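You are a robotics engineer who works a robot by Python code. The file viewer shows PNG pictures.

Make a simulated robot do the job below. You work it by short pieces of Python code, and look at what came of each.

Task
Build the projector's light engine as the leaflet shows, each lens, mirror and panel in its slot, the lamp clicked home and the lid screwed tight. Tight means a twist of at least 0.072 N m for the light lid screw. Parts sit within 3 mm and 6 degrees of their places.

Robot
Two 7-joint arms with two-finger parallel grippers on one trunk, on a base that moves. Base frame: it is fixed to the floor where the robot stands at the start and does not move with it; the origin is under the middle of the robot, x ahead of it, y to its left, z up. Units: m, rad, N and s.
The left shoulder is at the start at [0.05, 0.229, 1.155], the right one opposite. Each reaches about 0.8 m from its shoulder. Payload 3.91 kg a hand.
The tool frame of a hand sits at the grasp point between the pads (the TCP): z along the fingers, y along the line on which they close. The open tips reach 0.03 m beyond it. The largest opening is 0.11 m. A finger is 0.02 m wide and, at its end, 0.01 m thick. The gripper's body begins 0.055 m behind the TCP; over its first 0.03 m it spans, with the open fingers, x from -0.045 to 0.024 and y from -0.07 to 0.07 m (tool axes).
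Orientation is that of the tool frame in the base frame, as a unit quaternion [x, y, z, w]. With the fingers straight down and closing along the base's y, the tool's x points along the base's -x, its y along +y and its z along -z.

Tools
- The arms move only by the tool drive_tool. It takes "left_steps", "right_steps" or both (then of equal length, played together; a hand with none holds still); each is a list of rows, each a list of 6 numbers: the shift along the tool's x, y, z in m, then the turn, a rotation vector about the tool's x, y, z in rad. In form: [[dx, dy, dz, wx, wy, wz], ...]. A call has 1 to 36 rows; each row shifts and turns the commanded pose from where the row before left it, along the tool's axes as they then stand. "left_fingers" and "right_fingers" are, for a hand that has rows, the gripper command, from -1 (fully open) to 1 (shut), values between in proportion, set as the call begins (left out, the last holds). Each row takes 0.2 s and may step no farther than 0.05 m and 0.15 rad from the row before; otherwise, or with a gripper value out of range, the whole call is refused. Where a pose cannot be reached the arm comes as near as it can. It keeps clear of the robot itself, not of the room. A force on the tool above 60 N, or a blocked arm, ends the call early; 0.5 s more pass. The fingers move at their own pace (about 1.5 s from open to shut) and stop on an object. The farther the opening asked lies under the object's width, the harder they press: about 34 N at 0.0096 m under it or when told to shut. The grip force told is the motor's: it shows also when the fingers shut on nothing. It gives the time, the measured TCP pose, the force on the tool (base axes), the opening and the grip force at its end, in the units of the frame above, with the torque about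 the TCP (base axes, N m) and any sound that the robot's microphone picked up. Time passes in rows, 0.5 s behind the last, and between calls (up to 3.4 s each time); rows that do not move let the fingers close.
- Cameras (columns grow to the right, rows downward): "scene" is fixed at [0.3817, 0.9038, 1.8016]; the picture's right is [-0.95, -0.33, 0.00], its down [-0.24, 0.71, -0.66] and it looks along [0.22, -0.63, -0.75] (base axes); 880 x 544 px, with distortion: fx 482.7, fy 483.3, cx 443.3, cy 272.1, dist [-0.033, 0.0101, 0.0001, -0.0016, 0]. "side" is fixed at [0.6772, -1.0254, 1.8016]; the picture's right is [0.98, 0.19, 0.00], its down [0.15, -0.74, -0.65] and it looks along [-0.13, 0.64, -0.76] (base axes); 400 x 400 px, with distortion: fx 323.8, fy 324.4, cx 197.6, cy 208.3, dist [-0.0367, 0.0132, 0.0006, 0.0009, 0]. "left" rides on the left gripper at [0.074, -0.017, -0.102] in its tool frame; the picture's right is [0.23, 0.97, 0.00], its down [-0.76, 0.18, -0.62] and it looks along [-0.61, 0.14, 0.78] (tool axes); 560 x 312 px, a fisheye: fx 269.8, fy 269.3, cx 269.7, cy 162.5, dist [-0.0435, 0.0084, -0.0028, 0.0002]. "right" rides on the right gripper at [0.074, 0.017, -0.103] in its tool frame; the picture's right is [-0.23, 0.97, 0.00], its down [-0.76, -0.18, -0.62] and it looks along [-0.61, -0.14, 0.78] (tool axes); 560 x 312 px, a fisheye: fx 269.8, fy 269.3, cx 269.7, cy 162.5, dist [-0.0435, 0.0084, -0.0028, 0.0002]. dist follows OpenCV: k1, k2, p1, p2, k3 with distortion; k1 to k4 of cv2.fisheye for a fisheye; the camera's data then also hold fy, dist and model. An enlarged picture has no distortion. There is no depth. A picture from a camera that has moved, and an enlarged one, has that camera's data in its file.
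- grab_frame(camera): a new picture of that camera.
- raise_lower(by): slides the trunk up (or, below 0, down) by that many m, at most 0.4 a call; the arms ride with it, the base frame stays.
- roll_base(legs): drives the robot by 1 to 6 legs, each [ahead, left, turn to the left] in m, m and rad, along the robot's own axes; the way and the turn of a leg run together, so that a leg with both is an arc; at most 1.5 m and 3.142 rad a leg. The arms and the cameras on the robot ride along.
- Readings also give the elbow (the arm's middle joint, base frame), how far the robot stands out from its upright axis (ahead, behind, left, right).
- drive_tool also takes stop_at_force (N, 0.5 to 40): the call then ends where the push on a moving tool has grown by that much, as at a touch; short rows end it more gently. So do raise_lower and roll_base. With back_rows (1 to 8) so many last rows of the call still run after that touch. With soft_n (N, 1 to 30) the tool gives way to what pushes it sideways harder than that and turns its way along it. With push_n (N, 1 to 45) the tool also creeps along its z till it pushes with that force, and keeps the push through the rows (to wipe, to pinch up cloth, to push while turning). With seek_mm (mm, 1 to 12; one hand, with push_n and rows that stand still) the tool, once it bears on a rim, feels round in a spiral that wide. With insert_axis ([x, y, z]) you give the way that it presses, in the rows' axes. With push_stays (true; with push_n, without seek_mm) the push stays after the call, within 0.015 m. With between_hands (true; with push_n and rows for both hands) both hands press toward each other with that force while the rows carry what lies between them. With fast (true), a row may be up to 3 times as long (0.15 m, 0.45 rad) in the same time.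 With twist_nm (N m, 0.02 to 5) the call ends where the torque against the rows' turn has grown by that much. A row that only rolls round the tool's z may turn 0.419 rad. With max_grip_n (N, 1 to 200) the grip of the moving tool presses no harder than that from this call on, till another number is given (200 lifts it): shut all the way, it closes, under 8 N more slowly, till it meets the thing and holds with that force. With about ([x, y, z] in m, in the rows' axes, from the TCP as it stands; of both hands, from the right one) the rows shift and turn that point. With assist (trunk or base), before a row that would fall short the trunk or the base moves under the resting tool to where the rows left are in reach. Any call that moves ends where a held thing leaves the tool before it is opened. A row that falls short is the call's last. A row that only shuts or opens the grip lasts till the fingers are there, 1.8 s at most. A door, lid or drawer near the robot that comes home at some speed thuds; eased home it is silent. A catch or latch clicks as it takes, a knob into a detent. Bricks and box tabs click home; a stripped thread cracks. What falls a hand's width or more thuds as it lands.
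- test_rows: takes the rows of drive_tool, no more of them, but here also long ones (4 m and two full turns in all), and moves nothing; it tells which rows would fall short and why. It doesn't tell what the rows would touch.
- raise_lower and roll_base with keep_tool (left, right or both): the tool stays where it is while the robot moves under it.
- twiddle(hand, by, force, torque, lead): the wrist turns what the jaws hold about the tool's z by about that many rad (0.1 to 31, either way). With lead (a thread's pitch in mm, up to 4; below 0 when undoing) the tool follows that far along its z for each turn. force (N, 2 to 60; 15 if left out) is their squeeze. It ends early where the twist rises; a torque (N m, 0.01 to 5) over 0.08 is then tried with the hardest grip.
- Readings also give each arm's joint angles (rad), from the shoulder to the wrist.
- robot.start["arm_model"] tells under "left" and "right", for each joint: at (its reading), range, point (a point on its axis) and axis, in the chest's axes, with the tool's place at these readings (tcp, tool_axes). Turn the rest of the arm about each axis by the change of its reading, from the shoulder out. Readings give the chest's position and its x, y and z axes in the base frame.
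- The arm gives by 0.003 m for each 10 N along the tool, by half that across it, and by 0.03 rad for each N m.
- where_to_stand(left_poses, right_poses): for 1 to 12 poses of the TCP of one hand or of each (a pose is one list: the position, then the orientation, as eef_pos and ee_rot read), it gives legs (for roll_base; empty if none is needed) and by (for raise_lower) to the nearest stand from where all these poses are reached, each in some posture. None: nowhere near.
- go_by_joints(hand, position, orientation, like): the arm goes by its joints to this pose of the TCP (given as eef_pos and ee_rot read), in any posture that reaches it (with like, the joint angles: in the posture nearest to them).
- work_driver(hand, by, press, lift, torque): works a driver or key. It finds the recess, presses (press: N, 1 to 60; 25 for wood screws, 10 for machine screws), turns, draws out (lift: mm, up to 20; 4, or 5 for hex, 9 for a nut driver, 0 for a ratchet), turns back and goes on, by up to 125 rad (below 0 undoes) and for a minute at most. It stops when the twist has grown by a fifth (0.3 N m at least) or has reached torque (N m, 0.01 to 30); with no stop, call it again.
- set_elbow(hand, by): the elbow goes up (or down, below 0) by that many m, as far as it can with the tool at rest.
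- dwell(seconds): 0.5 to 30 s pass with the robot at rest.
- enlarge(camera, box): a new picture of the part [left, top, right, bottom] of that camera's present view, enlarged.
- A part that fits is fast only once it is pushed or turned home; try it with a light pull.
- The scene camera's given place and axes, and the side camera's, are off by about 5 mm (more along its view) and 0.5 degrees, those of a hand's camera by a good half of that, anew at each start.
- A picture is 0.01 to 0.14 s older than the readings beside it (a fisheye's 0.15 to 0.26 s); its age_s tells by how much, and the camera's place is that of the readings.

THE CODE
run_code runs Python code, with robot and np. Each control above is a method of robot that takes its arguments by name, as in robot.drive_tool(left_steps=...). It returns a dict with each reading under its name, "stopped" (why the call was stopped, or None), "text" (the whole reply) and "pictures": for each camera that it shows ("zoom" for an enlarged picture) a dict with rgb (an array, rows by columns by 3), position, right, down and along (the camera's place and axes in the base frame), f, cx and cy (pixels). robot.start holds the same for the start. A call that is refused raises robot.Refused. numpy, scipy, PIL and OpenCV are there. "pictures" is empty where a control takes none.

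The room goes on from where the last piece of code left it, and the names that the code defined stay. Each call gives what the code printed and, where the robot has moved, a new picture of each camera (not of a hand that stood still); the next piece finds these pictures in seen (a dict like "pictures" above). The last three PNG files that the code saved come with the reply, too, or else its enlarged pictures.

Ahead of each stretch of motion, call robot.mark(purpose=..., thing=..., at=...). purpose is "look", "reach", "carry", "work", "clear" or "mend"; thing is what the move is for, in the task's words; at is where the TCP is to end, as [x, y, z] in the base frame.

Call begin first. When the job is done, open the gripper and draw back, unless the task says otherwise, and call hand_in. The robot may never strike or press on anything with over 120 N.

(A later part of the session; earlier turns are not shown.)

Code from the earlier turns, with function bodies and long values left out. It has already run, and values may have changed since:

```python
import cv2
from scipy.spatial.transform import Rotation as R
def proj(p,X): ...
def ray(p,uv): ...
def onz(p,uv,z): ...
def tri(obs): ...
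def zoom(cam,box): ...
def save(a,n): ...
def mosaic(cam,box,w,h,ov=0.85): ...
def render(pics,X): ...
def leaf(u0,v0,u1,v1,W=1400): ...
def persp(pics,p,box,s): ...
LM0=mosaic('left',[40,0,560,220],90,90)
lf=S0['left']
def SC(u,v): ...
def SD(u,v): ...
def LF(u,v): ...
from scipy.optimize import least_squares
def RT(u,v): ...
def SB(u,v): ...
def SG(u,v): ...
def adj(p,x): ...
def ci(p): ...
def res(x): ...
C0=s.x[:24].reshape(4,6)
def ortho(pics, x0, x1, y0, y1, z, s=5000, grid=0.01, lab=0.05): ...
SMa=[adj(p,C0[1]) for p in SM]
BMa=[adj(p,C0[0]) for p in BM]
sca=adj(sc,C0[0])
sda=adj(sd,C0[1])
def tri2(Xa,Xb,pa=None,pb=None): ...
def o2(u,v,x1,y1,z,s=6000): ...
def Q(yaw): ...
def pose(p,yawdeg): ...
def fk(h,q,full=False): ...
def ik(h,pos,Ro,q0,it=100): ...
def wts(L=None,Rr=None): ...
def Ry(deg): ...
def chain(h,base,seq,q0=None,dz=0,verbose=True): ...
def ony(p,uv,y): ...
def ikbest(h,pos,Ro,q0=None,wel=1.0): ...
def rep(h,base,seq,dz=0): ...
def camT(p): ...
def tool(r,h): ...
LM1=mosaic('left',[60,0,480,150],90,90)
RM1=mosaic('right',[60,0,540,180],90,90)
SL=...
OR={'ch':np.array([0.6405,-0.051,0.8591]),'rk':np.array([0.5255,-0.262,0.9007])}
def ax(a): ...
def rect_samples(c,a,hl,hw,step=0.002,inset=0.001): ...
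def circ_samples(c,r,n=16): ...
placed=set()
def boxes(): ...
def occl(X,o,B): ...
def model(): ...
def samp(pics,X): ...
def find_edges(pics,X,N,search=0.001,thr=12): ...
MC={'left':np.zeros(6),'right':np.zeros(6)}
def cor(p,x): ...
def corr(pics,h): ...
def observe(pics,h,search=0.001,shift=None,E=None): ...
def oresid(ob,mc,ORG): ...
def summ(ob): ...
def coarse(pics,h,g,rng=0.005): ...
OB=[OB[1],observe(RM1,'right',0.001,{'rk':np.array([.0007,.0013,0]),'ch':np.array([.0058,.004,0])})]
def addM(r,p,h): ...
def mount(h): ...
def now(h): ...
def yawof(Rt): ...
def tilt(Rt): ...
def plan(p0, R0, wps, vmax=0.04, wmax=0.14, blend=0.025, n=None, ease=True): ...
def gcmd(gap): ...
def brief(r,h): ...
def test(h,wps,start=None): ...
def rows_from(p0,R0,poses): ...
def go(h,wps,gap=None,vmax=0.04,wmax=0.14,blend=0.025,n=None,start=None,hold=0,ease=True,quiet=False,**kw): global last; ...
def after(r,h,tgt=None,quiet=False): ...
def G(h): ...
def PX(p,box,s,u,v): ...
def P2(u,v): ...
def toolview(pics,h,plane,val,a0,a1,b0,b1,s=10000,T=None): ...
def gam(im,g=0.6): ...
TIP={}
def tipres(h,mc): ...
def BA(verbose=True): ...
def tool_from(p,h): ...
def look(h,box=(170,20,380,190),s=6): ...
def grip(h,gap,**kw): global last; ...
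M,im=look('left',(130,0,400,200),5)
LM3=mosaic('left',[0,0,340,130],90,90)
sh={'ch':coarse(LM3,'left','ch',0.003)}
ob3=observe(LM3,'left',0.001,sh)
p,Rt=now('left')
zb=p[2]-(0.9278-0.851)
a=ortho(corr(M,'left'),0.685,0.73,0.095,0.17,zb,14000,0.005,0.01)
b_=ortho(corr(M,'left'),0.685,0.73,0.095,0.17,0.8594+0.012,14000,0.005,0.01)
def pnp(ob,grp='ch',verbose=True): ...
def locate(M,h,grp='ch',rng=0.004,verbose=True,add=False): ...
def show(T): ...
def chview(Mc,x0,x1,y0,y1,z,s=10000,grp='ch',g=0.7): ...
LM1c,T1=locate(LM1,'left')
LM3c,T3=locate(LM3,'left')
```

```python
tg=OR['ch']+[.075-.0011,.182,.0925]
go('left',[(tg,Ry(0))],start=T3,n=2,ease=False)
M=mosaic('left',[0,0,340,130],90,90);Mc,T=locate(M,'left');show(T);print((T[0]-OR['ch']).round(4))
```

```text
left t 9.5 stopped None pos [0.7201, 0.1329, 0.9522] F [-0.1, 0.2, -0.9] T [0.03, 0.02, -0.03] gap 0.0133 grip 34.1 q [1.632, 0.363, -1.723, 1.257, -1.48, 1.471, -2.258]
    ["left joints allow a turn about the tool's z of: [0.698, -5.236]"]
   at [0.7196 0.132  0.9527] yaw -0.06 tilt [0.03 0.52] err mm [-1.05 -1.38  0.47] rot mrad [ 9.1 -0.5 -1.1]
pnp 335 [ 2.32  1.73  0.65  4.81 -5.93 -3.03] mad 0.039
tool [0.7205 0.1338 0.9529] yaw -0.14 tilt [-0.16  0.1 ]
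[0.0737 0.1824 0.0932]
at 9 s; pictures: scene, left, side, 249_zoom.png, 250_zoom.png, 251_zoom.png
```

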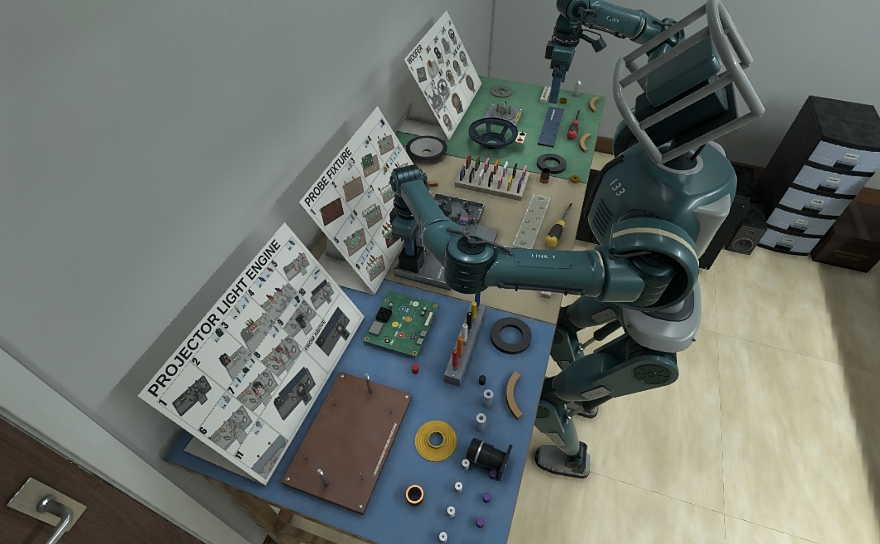

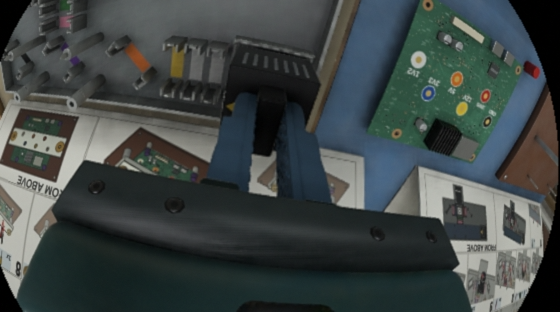

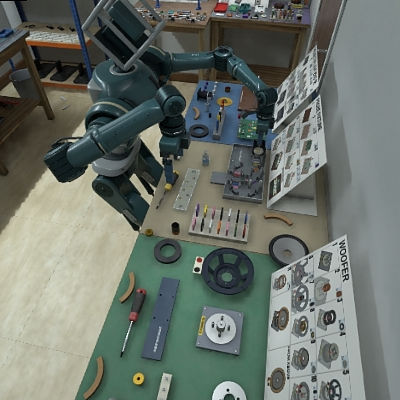

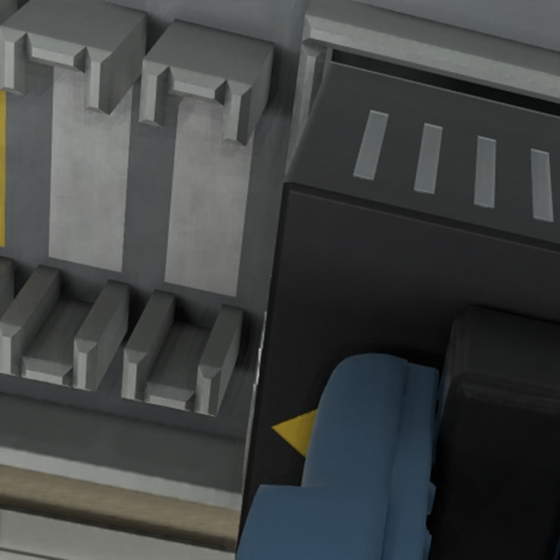

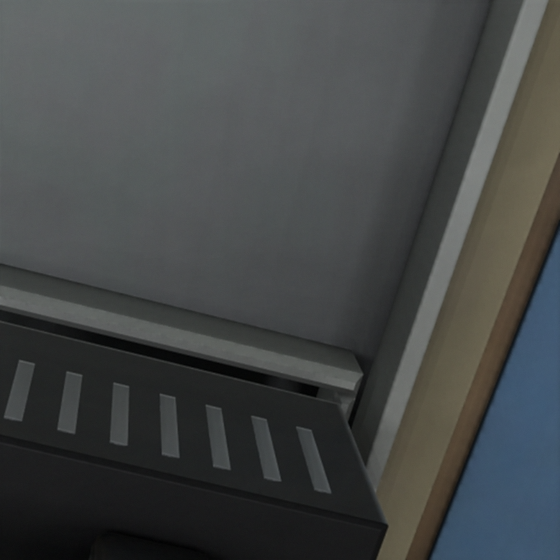

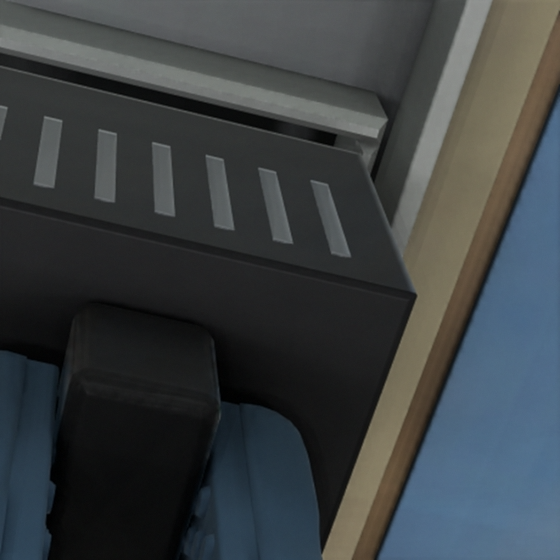

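```python
robot.mark(purpose='work',thing='lamp',at=[float(tg[0]),float(tg[1]),0.936])
tg2=OR['ch']+[.075-.0011,.182,.074]
r=go('left',[(tg2,Ry(0))],start=T,n=5,ease=False,stop_at_force=8)
M=mosaic('left',[0,0,340,130],90,90);Mc,T=locate(M,'left');show(T);print((T[0]-OR['ch']).round(4))
save(persp(M,G('left'),[150,0,340,130],6),'w1.png')
```

```text
left t 11.0 stopped stopped in row 5 (left hand): the force on the tool changed by as much as was asked; the commanded pose now lies on the row's line, as far along as the tool got pos [0.7198, 0.1321, 0.9429] F [-0.3, 0.0, -0.9] T [0.02, 0.08, -0.02] gap 0.0133 grip 34.1 q [1.614, 0.368, -1.726, 1.26, -1.489, 1.45, -2.25]
    ["left joints allow a turn about the tool's z of: [0.698, -5.236]", "stopped in row 5 (left hand): the force on the tool changed by as much as was asked; the commanded pose now lies on the row's line, as far along as the tool got"]
   at [0.72   0.133  0.9418] yaw 0.32 tilt [0.07 0.  ] err mm [-0.66 -0.34  8.08] rot mrad [ 0.  -1.3  5.6]
pnp 329 [ 0.36  0.92  0.01  1.15 -0.01 -0.37] mad 0.032
tool [0.7205 0.1335 0.9422] yaw 0.34 tilt [ 0.01 -0.03]
[0.0737 0.1821 0.0826]
at 11 s; pictures: scene, left, side, w1.png
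```

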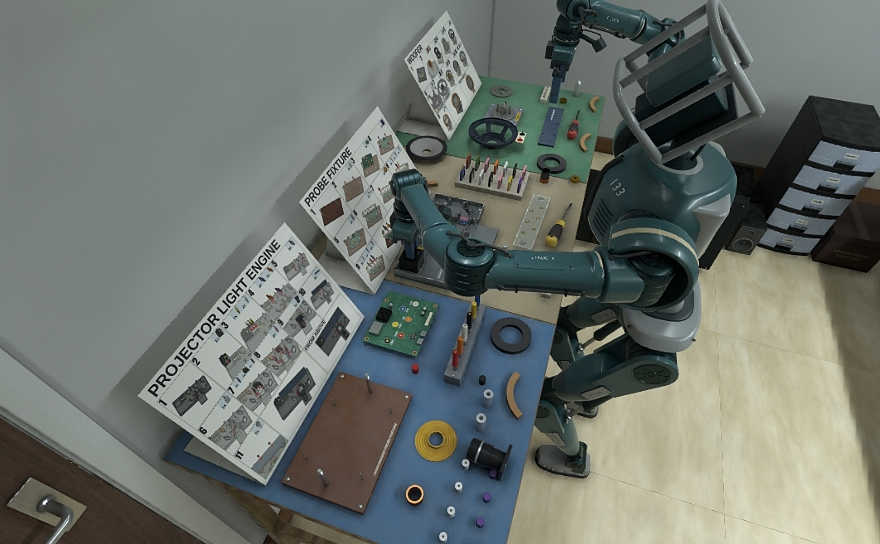

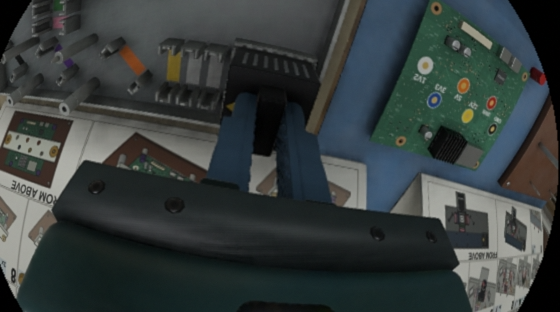

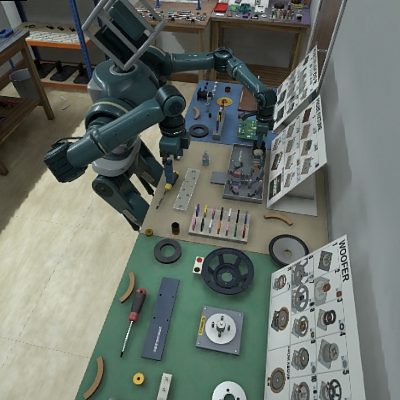

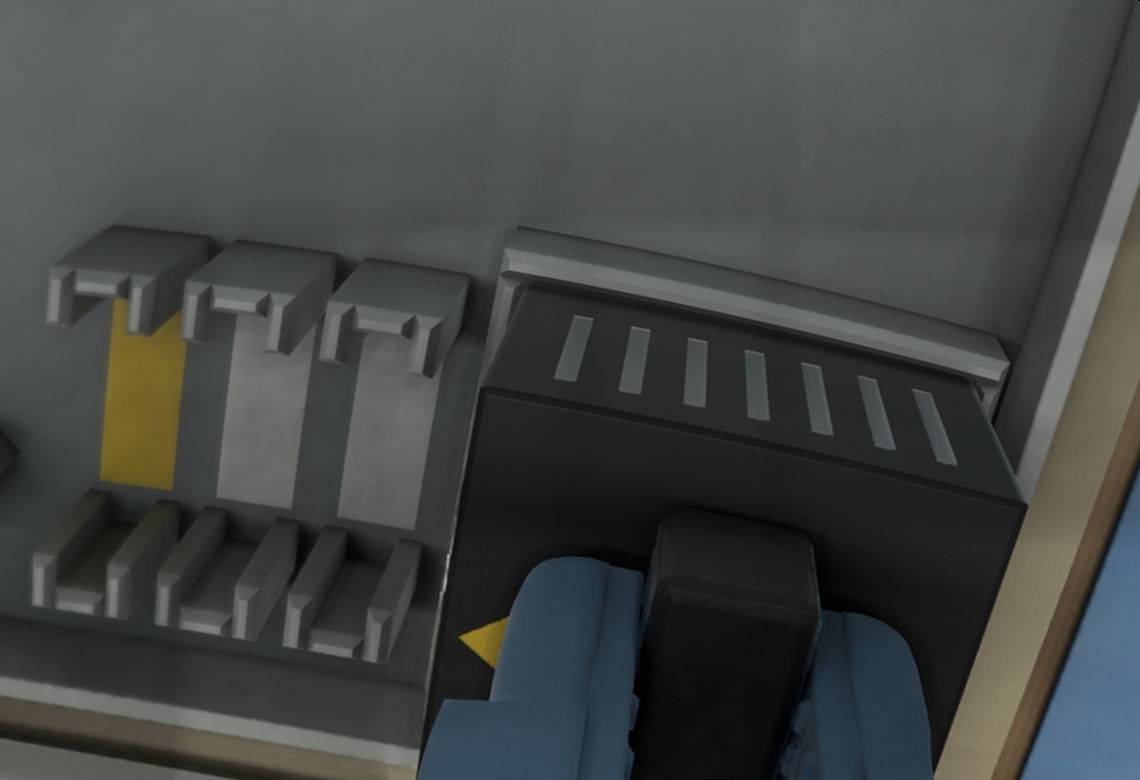

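```python
r=robot.drive_tool(left_steps=[[0.]*6]*6,push_n=20);last=r;after(r,'left')
M=mosaic('left',[0,0,340,130],90,90);Mc,T=locate(M,'left');show(T);print((T[0]-OR['ch']).round(4))
save(persp(M,G('left'),[150,0,340,130],6),'w1.png')
```

```text
left t 12.4 stopped None pos [0.7212, 0.1327, 0.9382] F [-2.8, 2.7, 19.6] T [0.17, 0.26, 0.03] gap 0.0133 grip 34.3 q [1.602, 0.365, -1.726, 1.251, -1.497, 1.443, -2.253]
    ["left joints allow a turn about the tool's z of: [0.698, -5.236]", 'heard: snap']
   at [0.7203 0.133  0.9387] yaw 0.34 tilt [ 0.12 -0.03]
pnp 315 [ 0.35 -0.44  0.56 -1.06  0.84  0.3 ] mad 0.029
tool [0.7203 0.1334 0.9381] yaw 0.36 tilt [0.17 0.03]
[0.0735 0.1821 0.0784]
at 12 s; pictures: scene, left, side, w1.png
```

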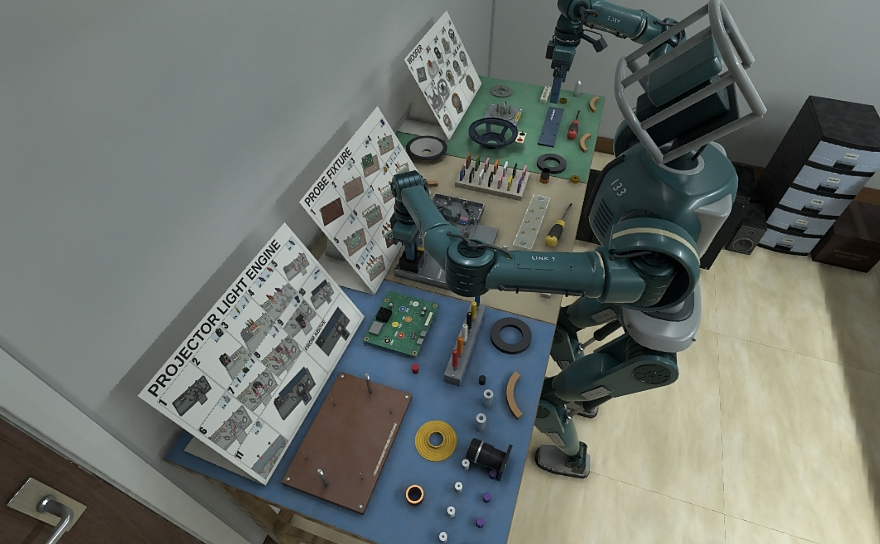

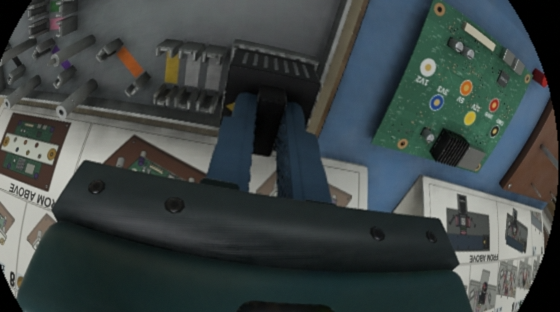

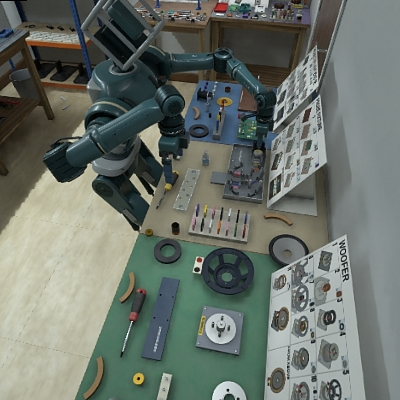

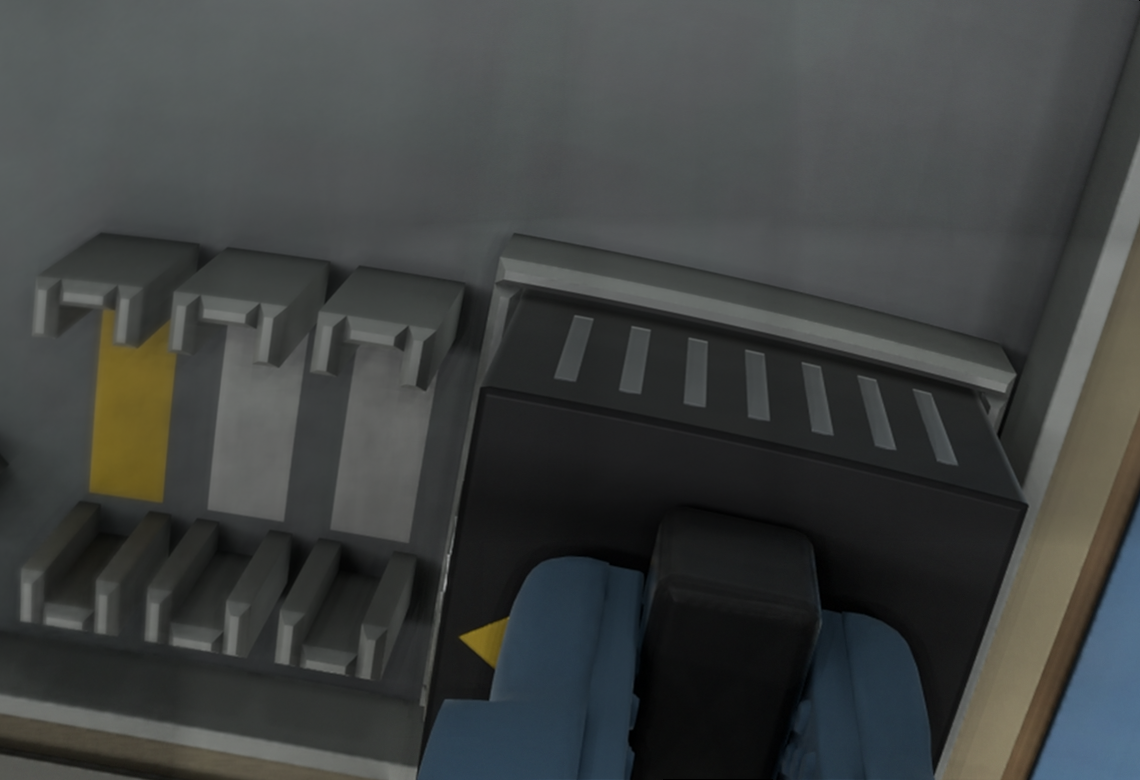

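```python
r=robot.drive_tool(left_steps=[[0,0,-0.0018,0,0,0],[0.]*6,[0.]*6]);last=r;after(r,'left')
M=mosaic('left',[0,0,340,130],90,90);Mc,T=locate(M,'left');show(T);print((T[0]-OR['ch']).round(4))
save(persp(M,G('left'),[150,0,340,130],3),'w1.png')
```

```text
left t 13.1 stopped None pos [0.7213, 0.1327, 0.9382] F [-2.0, 2.3, 16.2] T [0.13, 0.23, 0.0] gap 0.0133 grip 33.6 q [1.602, 0.365, -1.726, 1.253, -1.497, 1.445, -2.253]
    ["left joints allow a turn about the tool's z of: [0.698, -5.236]"]
   at [0.7203 0.133  0.9387] yaw 0.34 tilt [ 0.1  -0.03]
pnp 314 [ 0.39 -0.45  0.53 -1.08  0.74  0.24] mad 0.029
tool [0.7203 0.1335 0.9381] yaw 0.36 tilt [0.15 0.02]
[0.0736 0.1821 0.0784]
at 13 s; pictures: scene, side, w1.png
```

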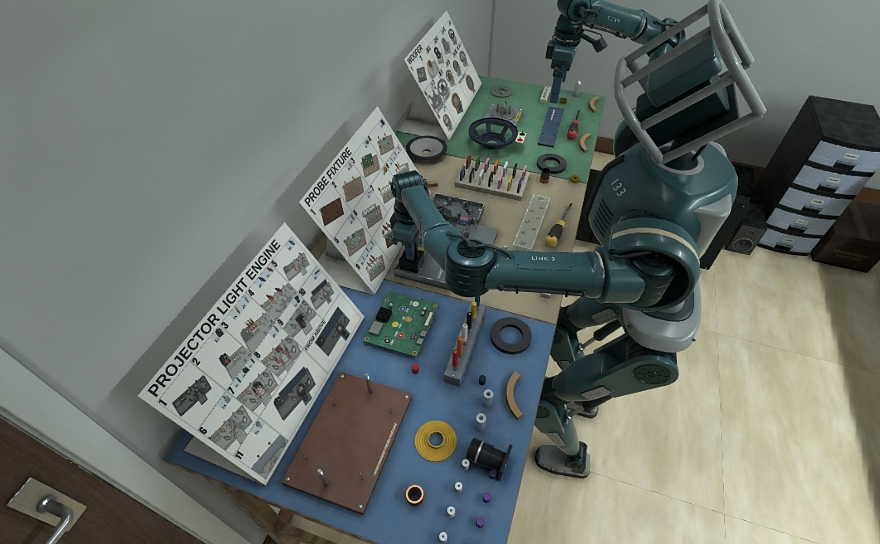

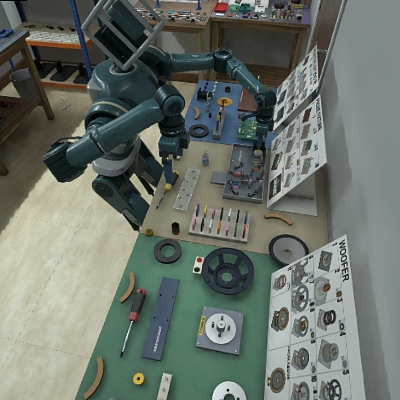

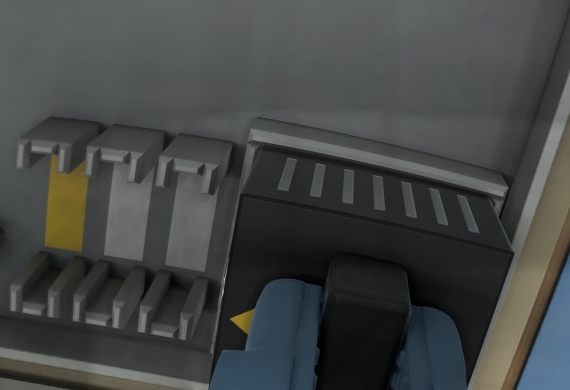

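```python
r=robot.drive_tool(left_steps=[[0,0,-0.004,0,0,0],[0,0,-0.0035,0,0,0],[0.]*6,[0.]*6]);last=r;after(r,'left')
M=mosaic('left',[0,0,340,130],90,90);Mc,T=locate(M,'left');show(T);print((T[0]-OR['ch']).round(4))
save(persp(M,G('left'),[150,0,340,130],3),'w1.png')
```

```text
left t 14.0 stopped None pos [0.7213, 0.1326, 0.9382] F [-2.6, 1.8, 3.1] T [0.04, 0.04, -0.02] gap 0.0133 grip 34.2 q [1.604, 0.367, -1.726, 1.257, -1.497, 1.445, -2.25]
    ["left joints allow a turn about the tool's z of: [0.698, -5.236]"]
   at [0.7204 0.1329 0.9388] yaw 0.34 tilt [0.07 0.02]
pnp 315 [ 0.31 -0.46  0.58 -0.99  0.84  0.34] mad 0.030
tool [0.7204 0.1334 0.9381] yaw 0.36 tilt [0.12 0.08]
[0.0736 0.182  0.0784]
at 14 s; pictures: scene, side, w1.png
```

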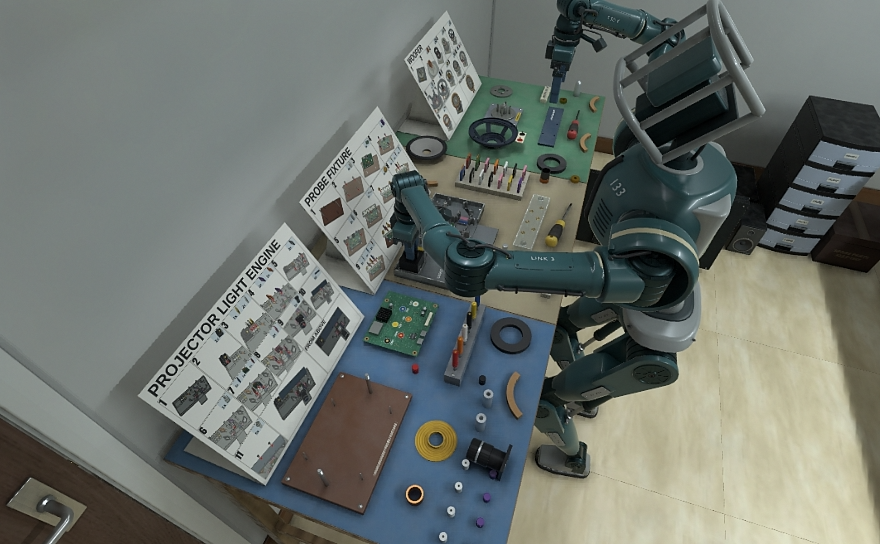

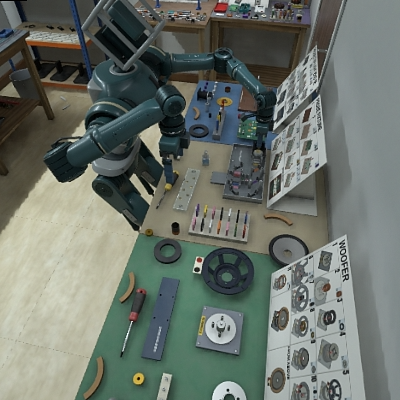

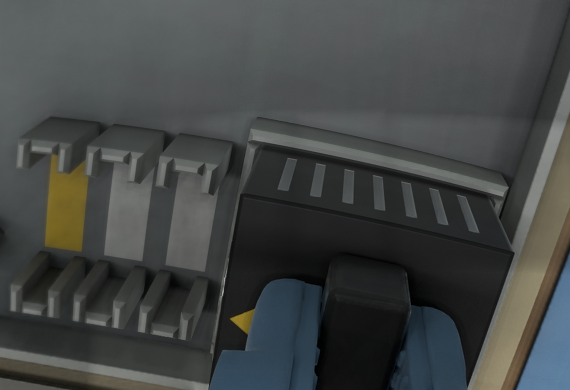

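```python
r=robot.drive_tool(left_steps=[[0,0,-0.0045,0,0,0],[0.]*6,[0.]*6]);last=r;after(r,'left')
M=mosaic('left',[0,0,340,130],90,90);Mc,T=locate(M,'left');show(T);print((T[0]-OR['ch']).round(4))
save(persp(M,G('left'),[150,0,340,130],3),'w1.png')
```

```text
left t 14.7 stopped None pos [0.7216, 0.1326, 0.9383] F [-2.5, 1.4, -3.6] T [0.0, 0.08, 0.03] gap 0.0133 grip 33.7 q [1.606, 0.365, -1.726, 1.253, -1.494, 1.449, -2.253]
    ["left joints allow a turn about the tool's z of: [0.698, -5.236]"]
   at [0.7204 0.1326 0.9382] yaw 0.32 tilt [-0.11  0.05]
pnp 315 [0.56 0.36 0.34 0.2  0.74 0.13] mad 0.028
tool [0.7207 0.1334 0.9382] yaw 0.35 tilt [-0.13  0.08]
[0.0739 0.182  0.0785]
at 15 s; pictures: scene, side, w1.png
```

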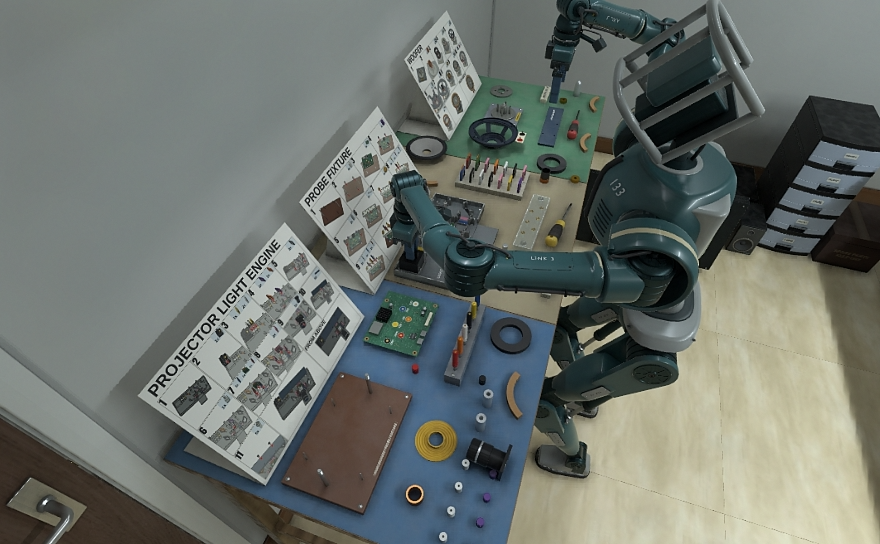

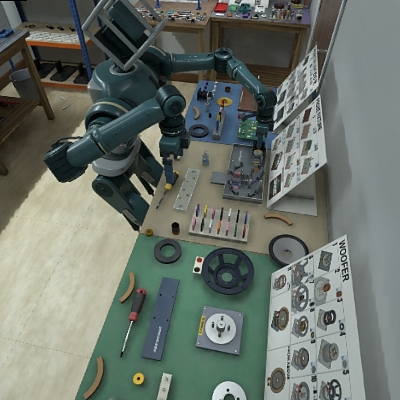

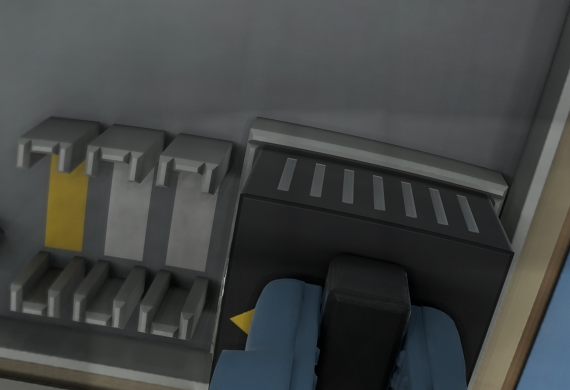

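```python
placed.add('lamp')
SM2=[adj(p,C0[1]) for p in mosaic('side',[185,75,235,115],66,66)] 
save(persp(SMa,sda,[185,75,235,115],20),'w2.png')
save(persp(BMa,sca,[450,425,525,495],14),'w1.png')
save(persp(LM0,lf,[470,80,530,140],14),'w3.png')
```

```text
at 15 s; pictures: w2.png, w1.png, w3.png
```

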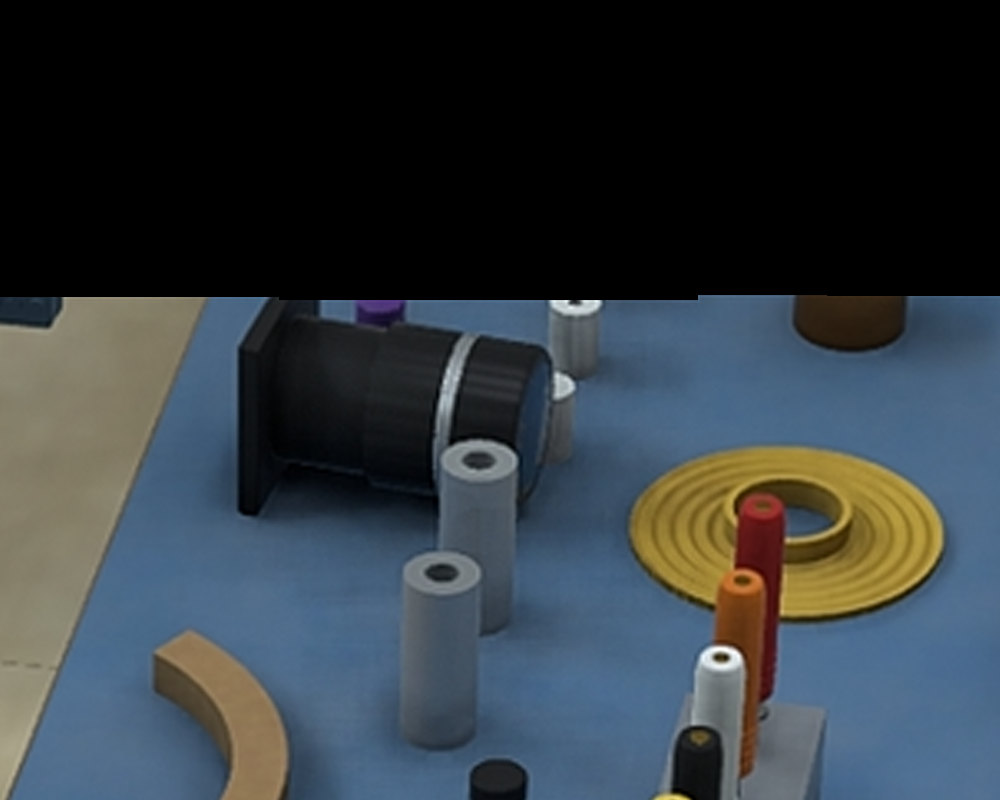

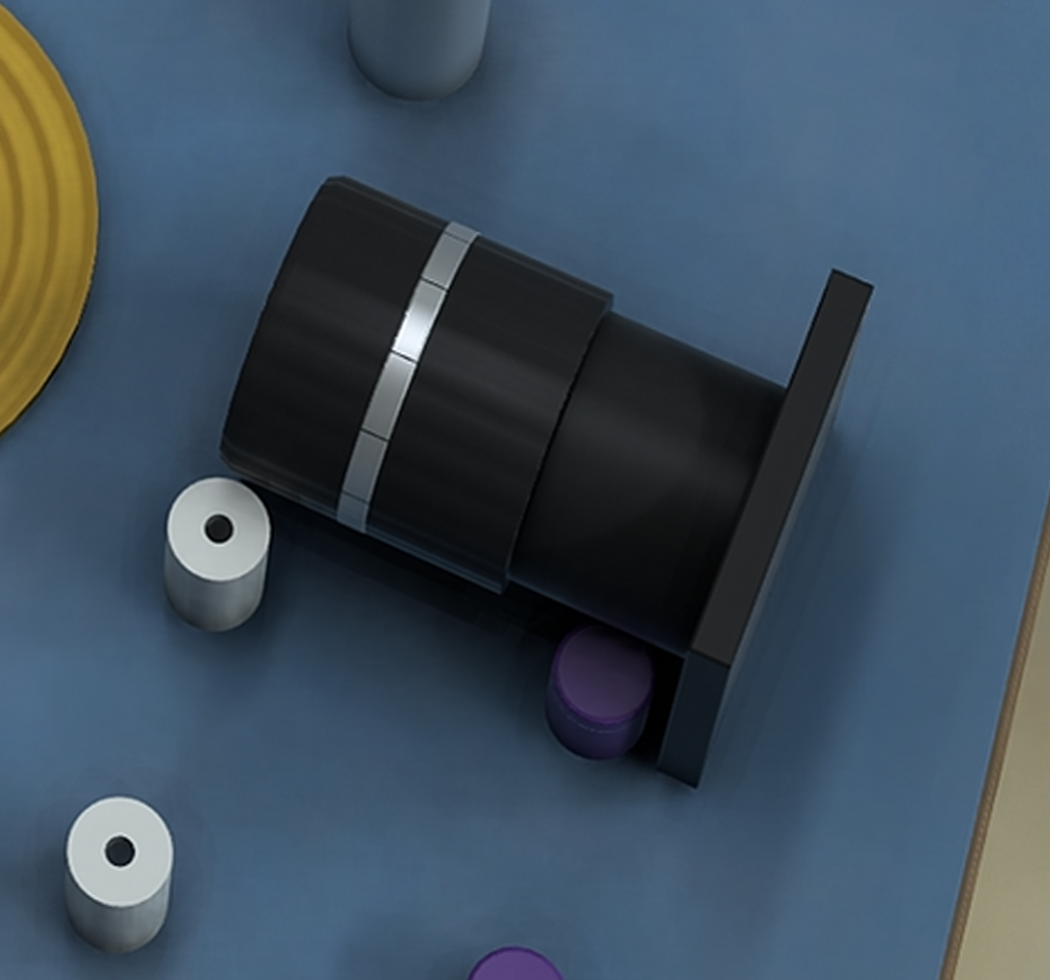

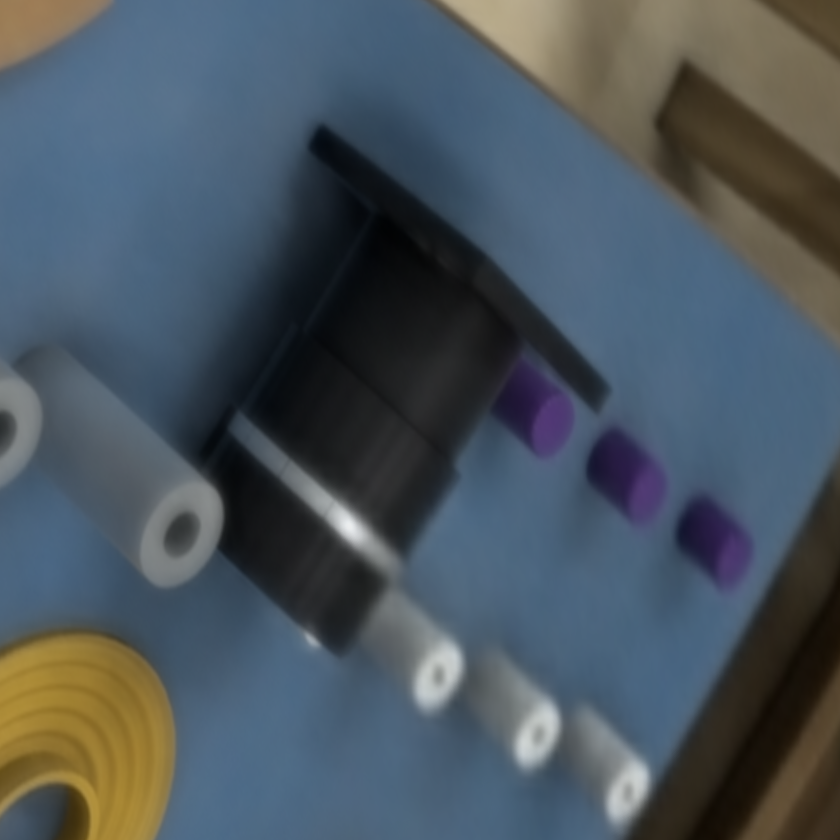

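```python
def A1(u,v): return (sca,np.array([450+u/14,425+v/14]))
def A2(u,v): return (sda,np.array([185+u/20,75+v/20]))
print('flange top -y rear',tri([A1(873,287),A2(239,348)]),'front',tri([A1(835,269),A2(258,350)]))
print('flange bottom -y',onz(*A2(239,513),0.851),' +y',onz(*A1(697,787),0.851),onz(*A1(658,769),0.851))
for z in (0.896,0.899): print(z,[onz(*A1(*c),z).round(4) for c in [(873,287),(835,269),(729,666),(692,650)]])
print('barrel',[onz(*A1(*c),0.873).round(4) for c in [(333,178),(221,456),(612,297),(501,591),(462,228),(351,523)]])
print('purple',onz(*A1(603,673),0.866),'white',onz(*A1(218,528),0.87),tri([A1(120,851),A2(575,299)]))
test('left',[([.7207,.1334,1.02],Ry(0)),([.57,.35,1.04],Ry(90)),([.42,.55,1.0],Ry(177)),([.42,.55,.89],Ry(177)),([.42,.55,1.02],Ry(177)),([.5,.25,1.05],Ry(90)),([.575,-.05,1.0],Ry(0)),([.575,-.05,.9],Ry(0))])
```

```text
flange top -y rear (array([0.36238358, 0.52400057, 0.89957072]), array([0.0008, 0.0008])) front (array([0.36777174, 0.52335501, 0.8999314 ]), array([0.0007, 0.0007]))
flange bottom -y [0.36317751 0.52353043 0.851     ]  +y [0.36715974 0.57891658 0.851     ] [0.37282145 0.57829996 0.851     ]
0.896 [array([0.3615, 0.5224, 0.896 ]), array([0.3671, 0.5216, 0.896 ]), array([0.3676, 0.5779, 0.896 ]), array([0.3728, 0.5774, 0.896 ])]
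0.899 [array([0.3616, 0.5236, 0.899 ]), array([0.3671, 0.5228, 0.899 ]), array([0.3677, 0.579 , 0.899 ]), array([0.3728, 0.5785, 0.899 ])]
barrel [array([0.4371, 0.5219, 0.873 ]), array([0.4406, 0.5645, 0.873 ]), array([0.3954, 0.5258, 0.873 ]), array([0.3992, 0.5698, 0.873 ]), array([0.4179, 0.523 , 0.873 ]), array([0.4211, 0.5675, 0.873 ])]
purple [0.38323674 0.57351547 0.866     ] white [0.43825775 0.57296094 0.87      ] (array([0.43854527, 0.61804649, 0.87007346]), array([0.0005, 0.0005]))
every row is in reach
at 15 s; pictures: scene, side
```

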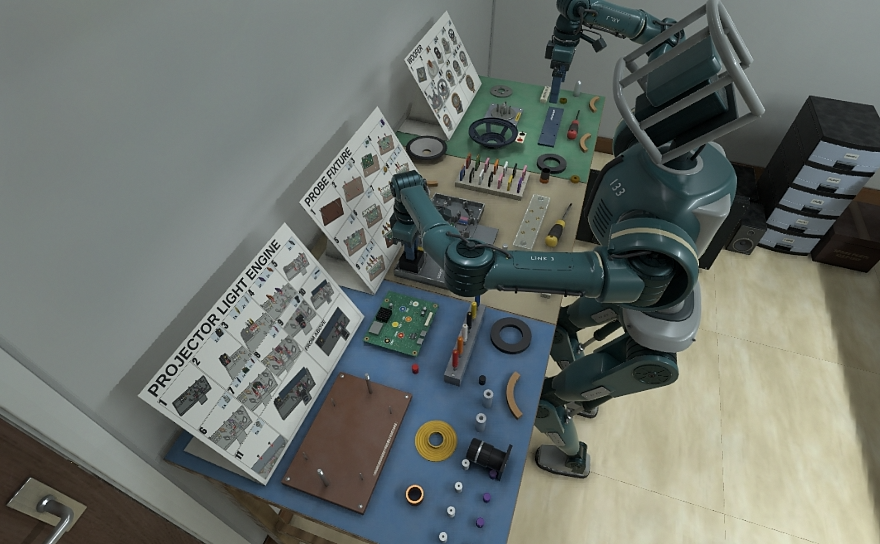

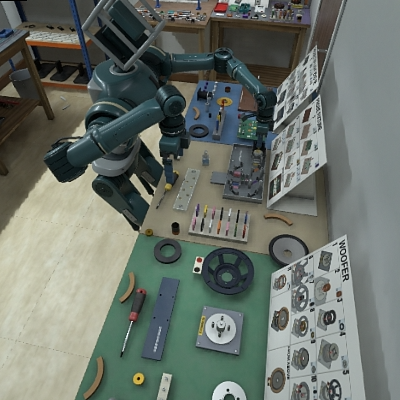

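```python
def go(h,wps,gap=None,vmax=0.04,wmax=0.14,blend=0.025,n=None,start=None,hold=0,lead=0,ease=True,quiet=False,**kw):
    global last
    p0,R0=now(h) if start is None else start
    poses=plan(p0,R0,wps,vmax,wmax,blend,n,ease)
    rows=[[0.]*6]*lead+rows_from(p0,R0,poses)+[[0.]*6]*hold
    a={h+'_steps':rows}
    if gap is not None: a[h+'_fingers']=gcmd(gap)
    r=robot.drive_tool(**a,**kw);last=r
    after(r,h,poses[-1],quiet);return r
robot.mark(purpose='clear',thing='lamp',at=[0.413,0.549,1.0])
go('left',[([.7207,.1334,1.0],Ry(0)),([.57,.34,1.04],Ry(87)),([.413,.549,1.0],Ry(174.5))],gap=0.06,lead=1,start=(T[0]+[0,0,.002],T[1]))
tb=np.array([.1675,.03,1.1555])
tgt=OR['rk']+[.06,-.064,0.065]
q,e=ikbest('right',tgt-tb,Ry(180));print(q.round(2),e)
robot.mark(purpose='reach',thing='white lens array',at=[float(tgt[0]),float(tgt[1]),0.918])
r=robot.go_by_joints(hand='right',position=[float(v) for v in tgt+[0,0,0.045]],orientation=[float(v) for v in Q(np.pi)],like=[float(v) for v in q]);last=r;after(r,'right')
```

```text
left t 21.6 stopped None pos [0.4147, 0.5503, 0.9992] F [-0.3, -0.1, 0.8] T [0.0, 0.0, 0.0] gap 0.06 grip 0.2 q [1.883, 1.986, -1.672, 2.051, -1.597, 1.784, -0.028]
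    ["left joints allow a turn about the tool's z of: [2.967, -2.967]"]
   at [0.4138 0.5496 1.0006] yaw 174.33 tilt [ 0.4  -0.04] err mm [0.77 0.65 0.64] rot mrad [-0.7 -7.  -2.9]
[ 1.6   1.25 -1.61  1.89 -1.57  1.56  0.63] 0.0016105173907995228
right t 25.8 stopped None pos [0.5873, -0.326, 1.0089] F [-1.0, -0.3, -0.2] T [-0.02, 0.01, 0.02] gap 0.1101 grip 0.0 q [1.698, 1.248, -1.585, 1.881, -1.497, 1.656, 0.635]
   at [ 0.5873 -0.3264  1.012 ] yaw 179.89 tilt [0.03 0.15]
at 26 s; pictures: scene, right, left, side
```

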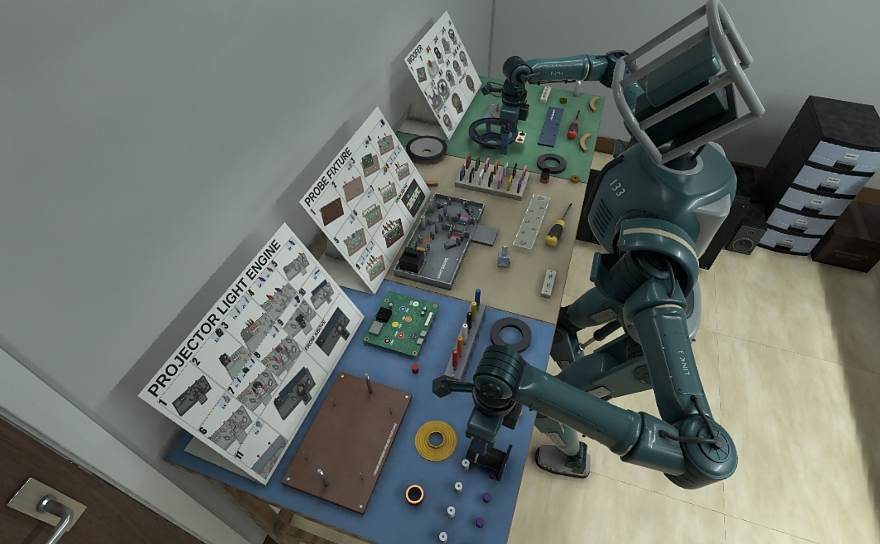

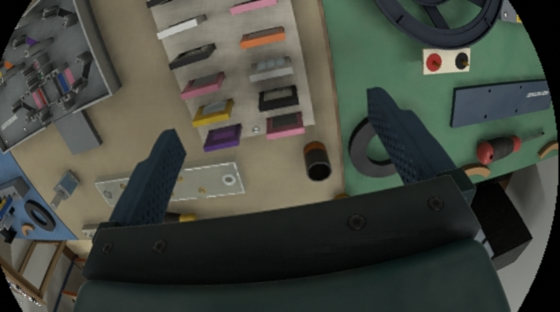

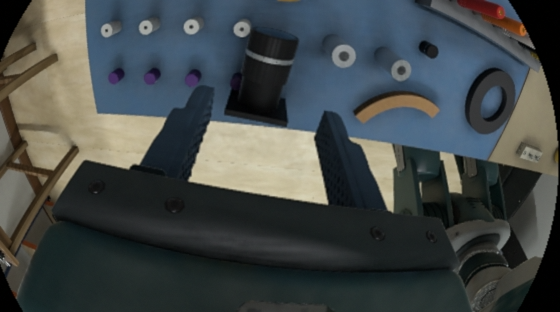

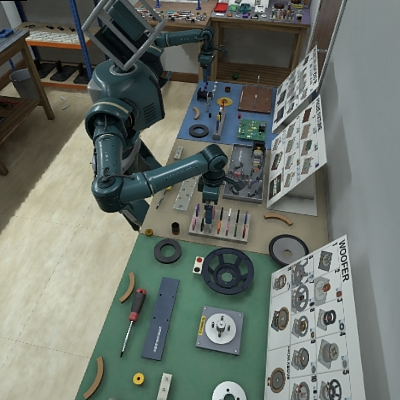

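```python
RM2=mosaic('right',[0,0,340,170],90,90)
RM2c,T=locate(RM2,'right','rk',add=True);show(T);print((T[0]-OR['rk']).round(4))
RM1c,T1=locate(RM1,'right','rk');show(T1)
_,Tc=locate(RM2,'right','ch',0.006);show(Tc)
for z in (-0.032,):
    save(np.hstack([chview(RM1c,-.025,.205,-.105,.04,z,5000,'rk'),chview(RM2c,-.025,.205,-.105,.04,z,5000,'rk')]),'w1.png')
YAW={'w1':-90,'w2':-90,'yellow':-90,'orange':135,'purple':135,'m3':135,'m1':135,'m2':225,'red':-90,'pL':-90,'blue':90,'pR':90,'green':180,'pF':180}
def slotpos(k,z): return OR['ch']+[SL[k][0],SL[k][1],z]
for k,yw in (('w1',-90),('w1',90),('orange',135),('m2',225),('red',-90),('red',90)):
    print(k,yw,end=' ');test('right',[(slotpos(k,.13),Ry(yw)),(slotpos(k,.055),Ry(yw))],start=T)
```

```text
pnp 372 [-0.88 -1.48  2.28  1.76 -1.31 -1.84] mad 0.088
tool [ 0.5874 -0.3253  1.0091] yaw 179.93 tilt [0.15 0.25]
[ 0.0602 -0.0637  0.1098]
pnp 422 [ 0.03 -0.58  0.13 -1.15 -0.27  0.54] mad 0.065
tool [ 0.4737 -0.3413  1.1844] yaw -0.06 tilt [-0.05 -0.07]
pnp 239 [-1.03 -0.51  1.66  3.24  1.45 -1.99] mad 0.068
tool [ 0.5872 -0.3255  1.0101] yaw -179.97 tilt [0.21 0.11]
w1 -90 every row is in reach
w1 90 every row is in reach
orange 135 every row is in reach
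m2 225 every row is in reach
red -90 every row is in reach
red 90 every row is in reach
at 26 s; pictures: scene, side, w1.png
```

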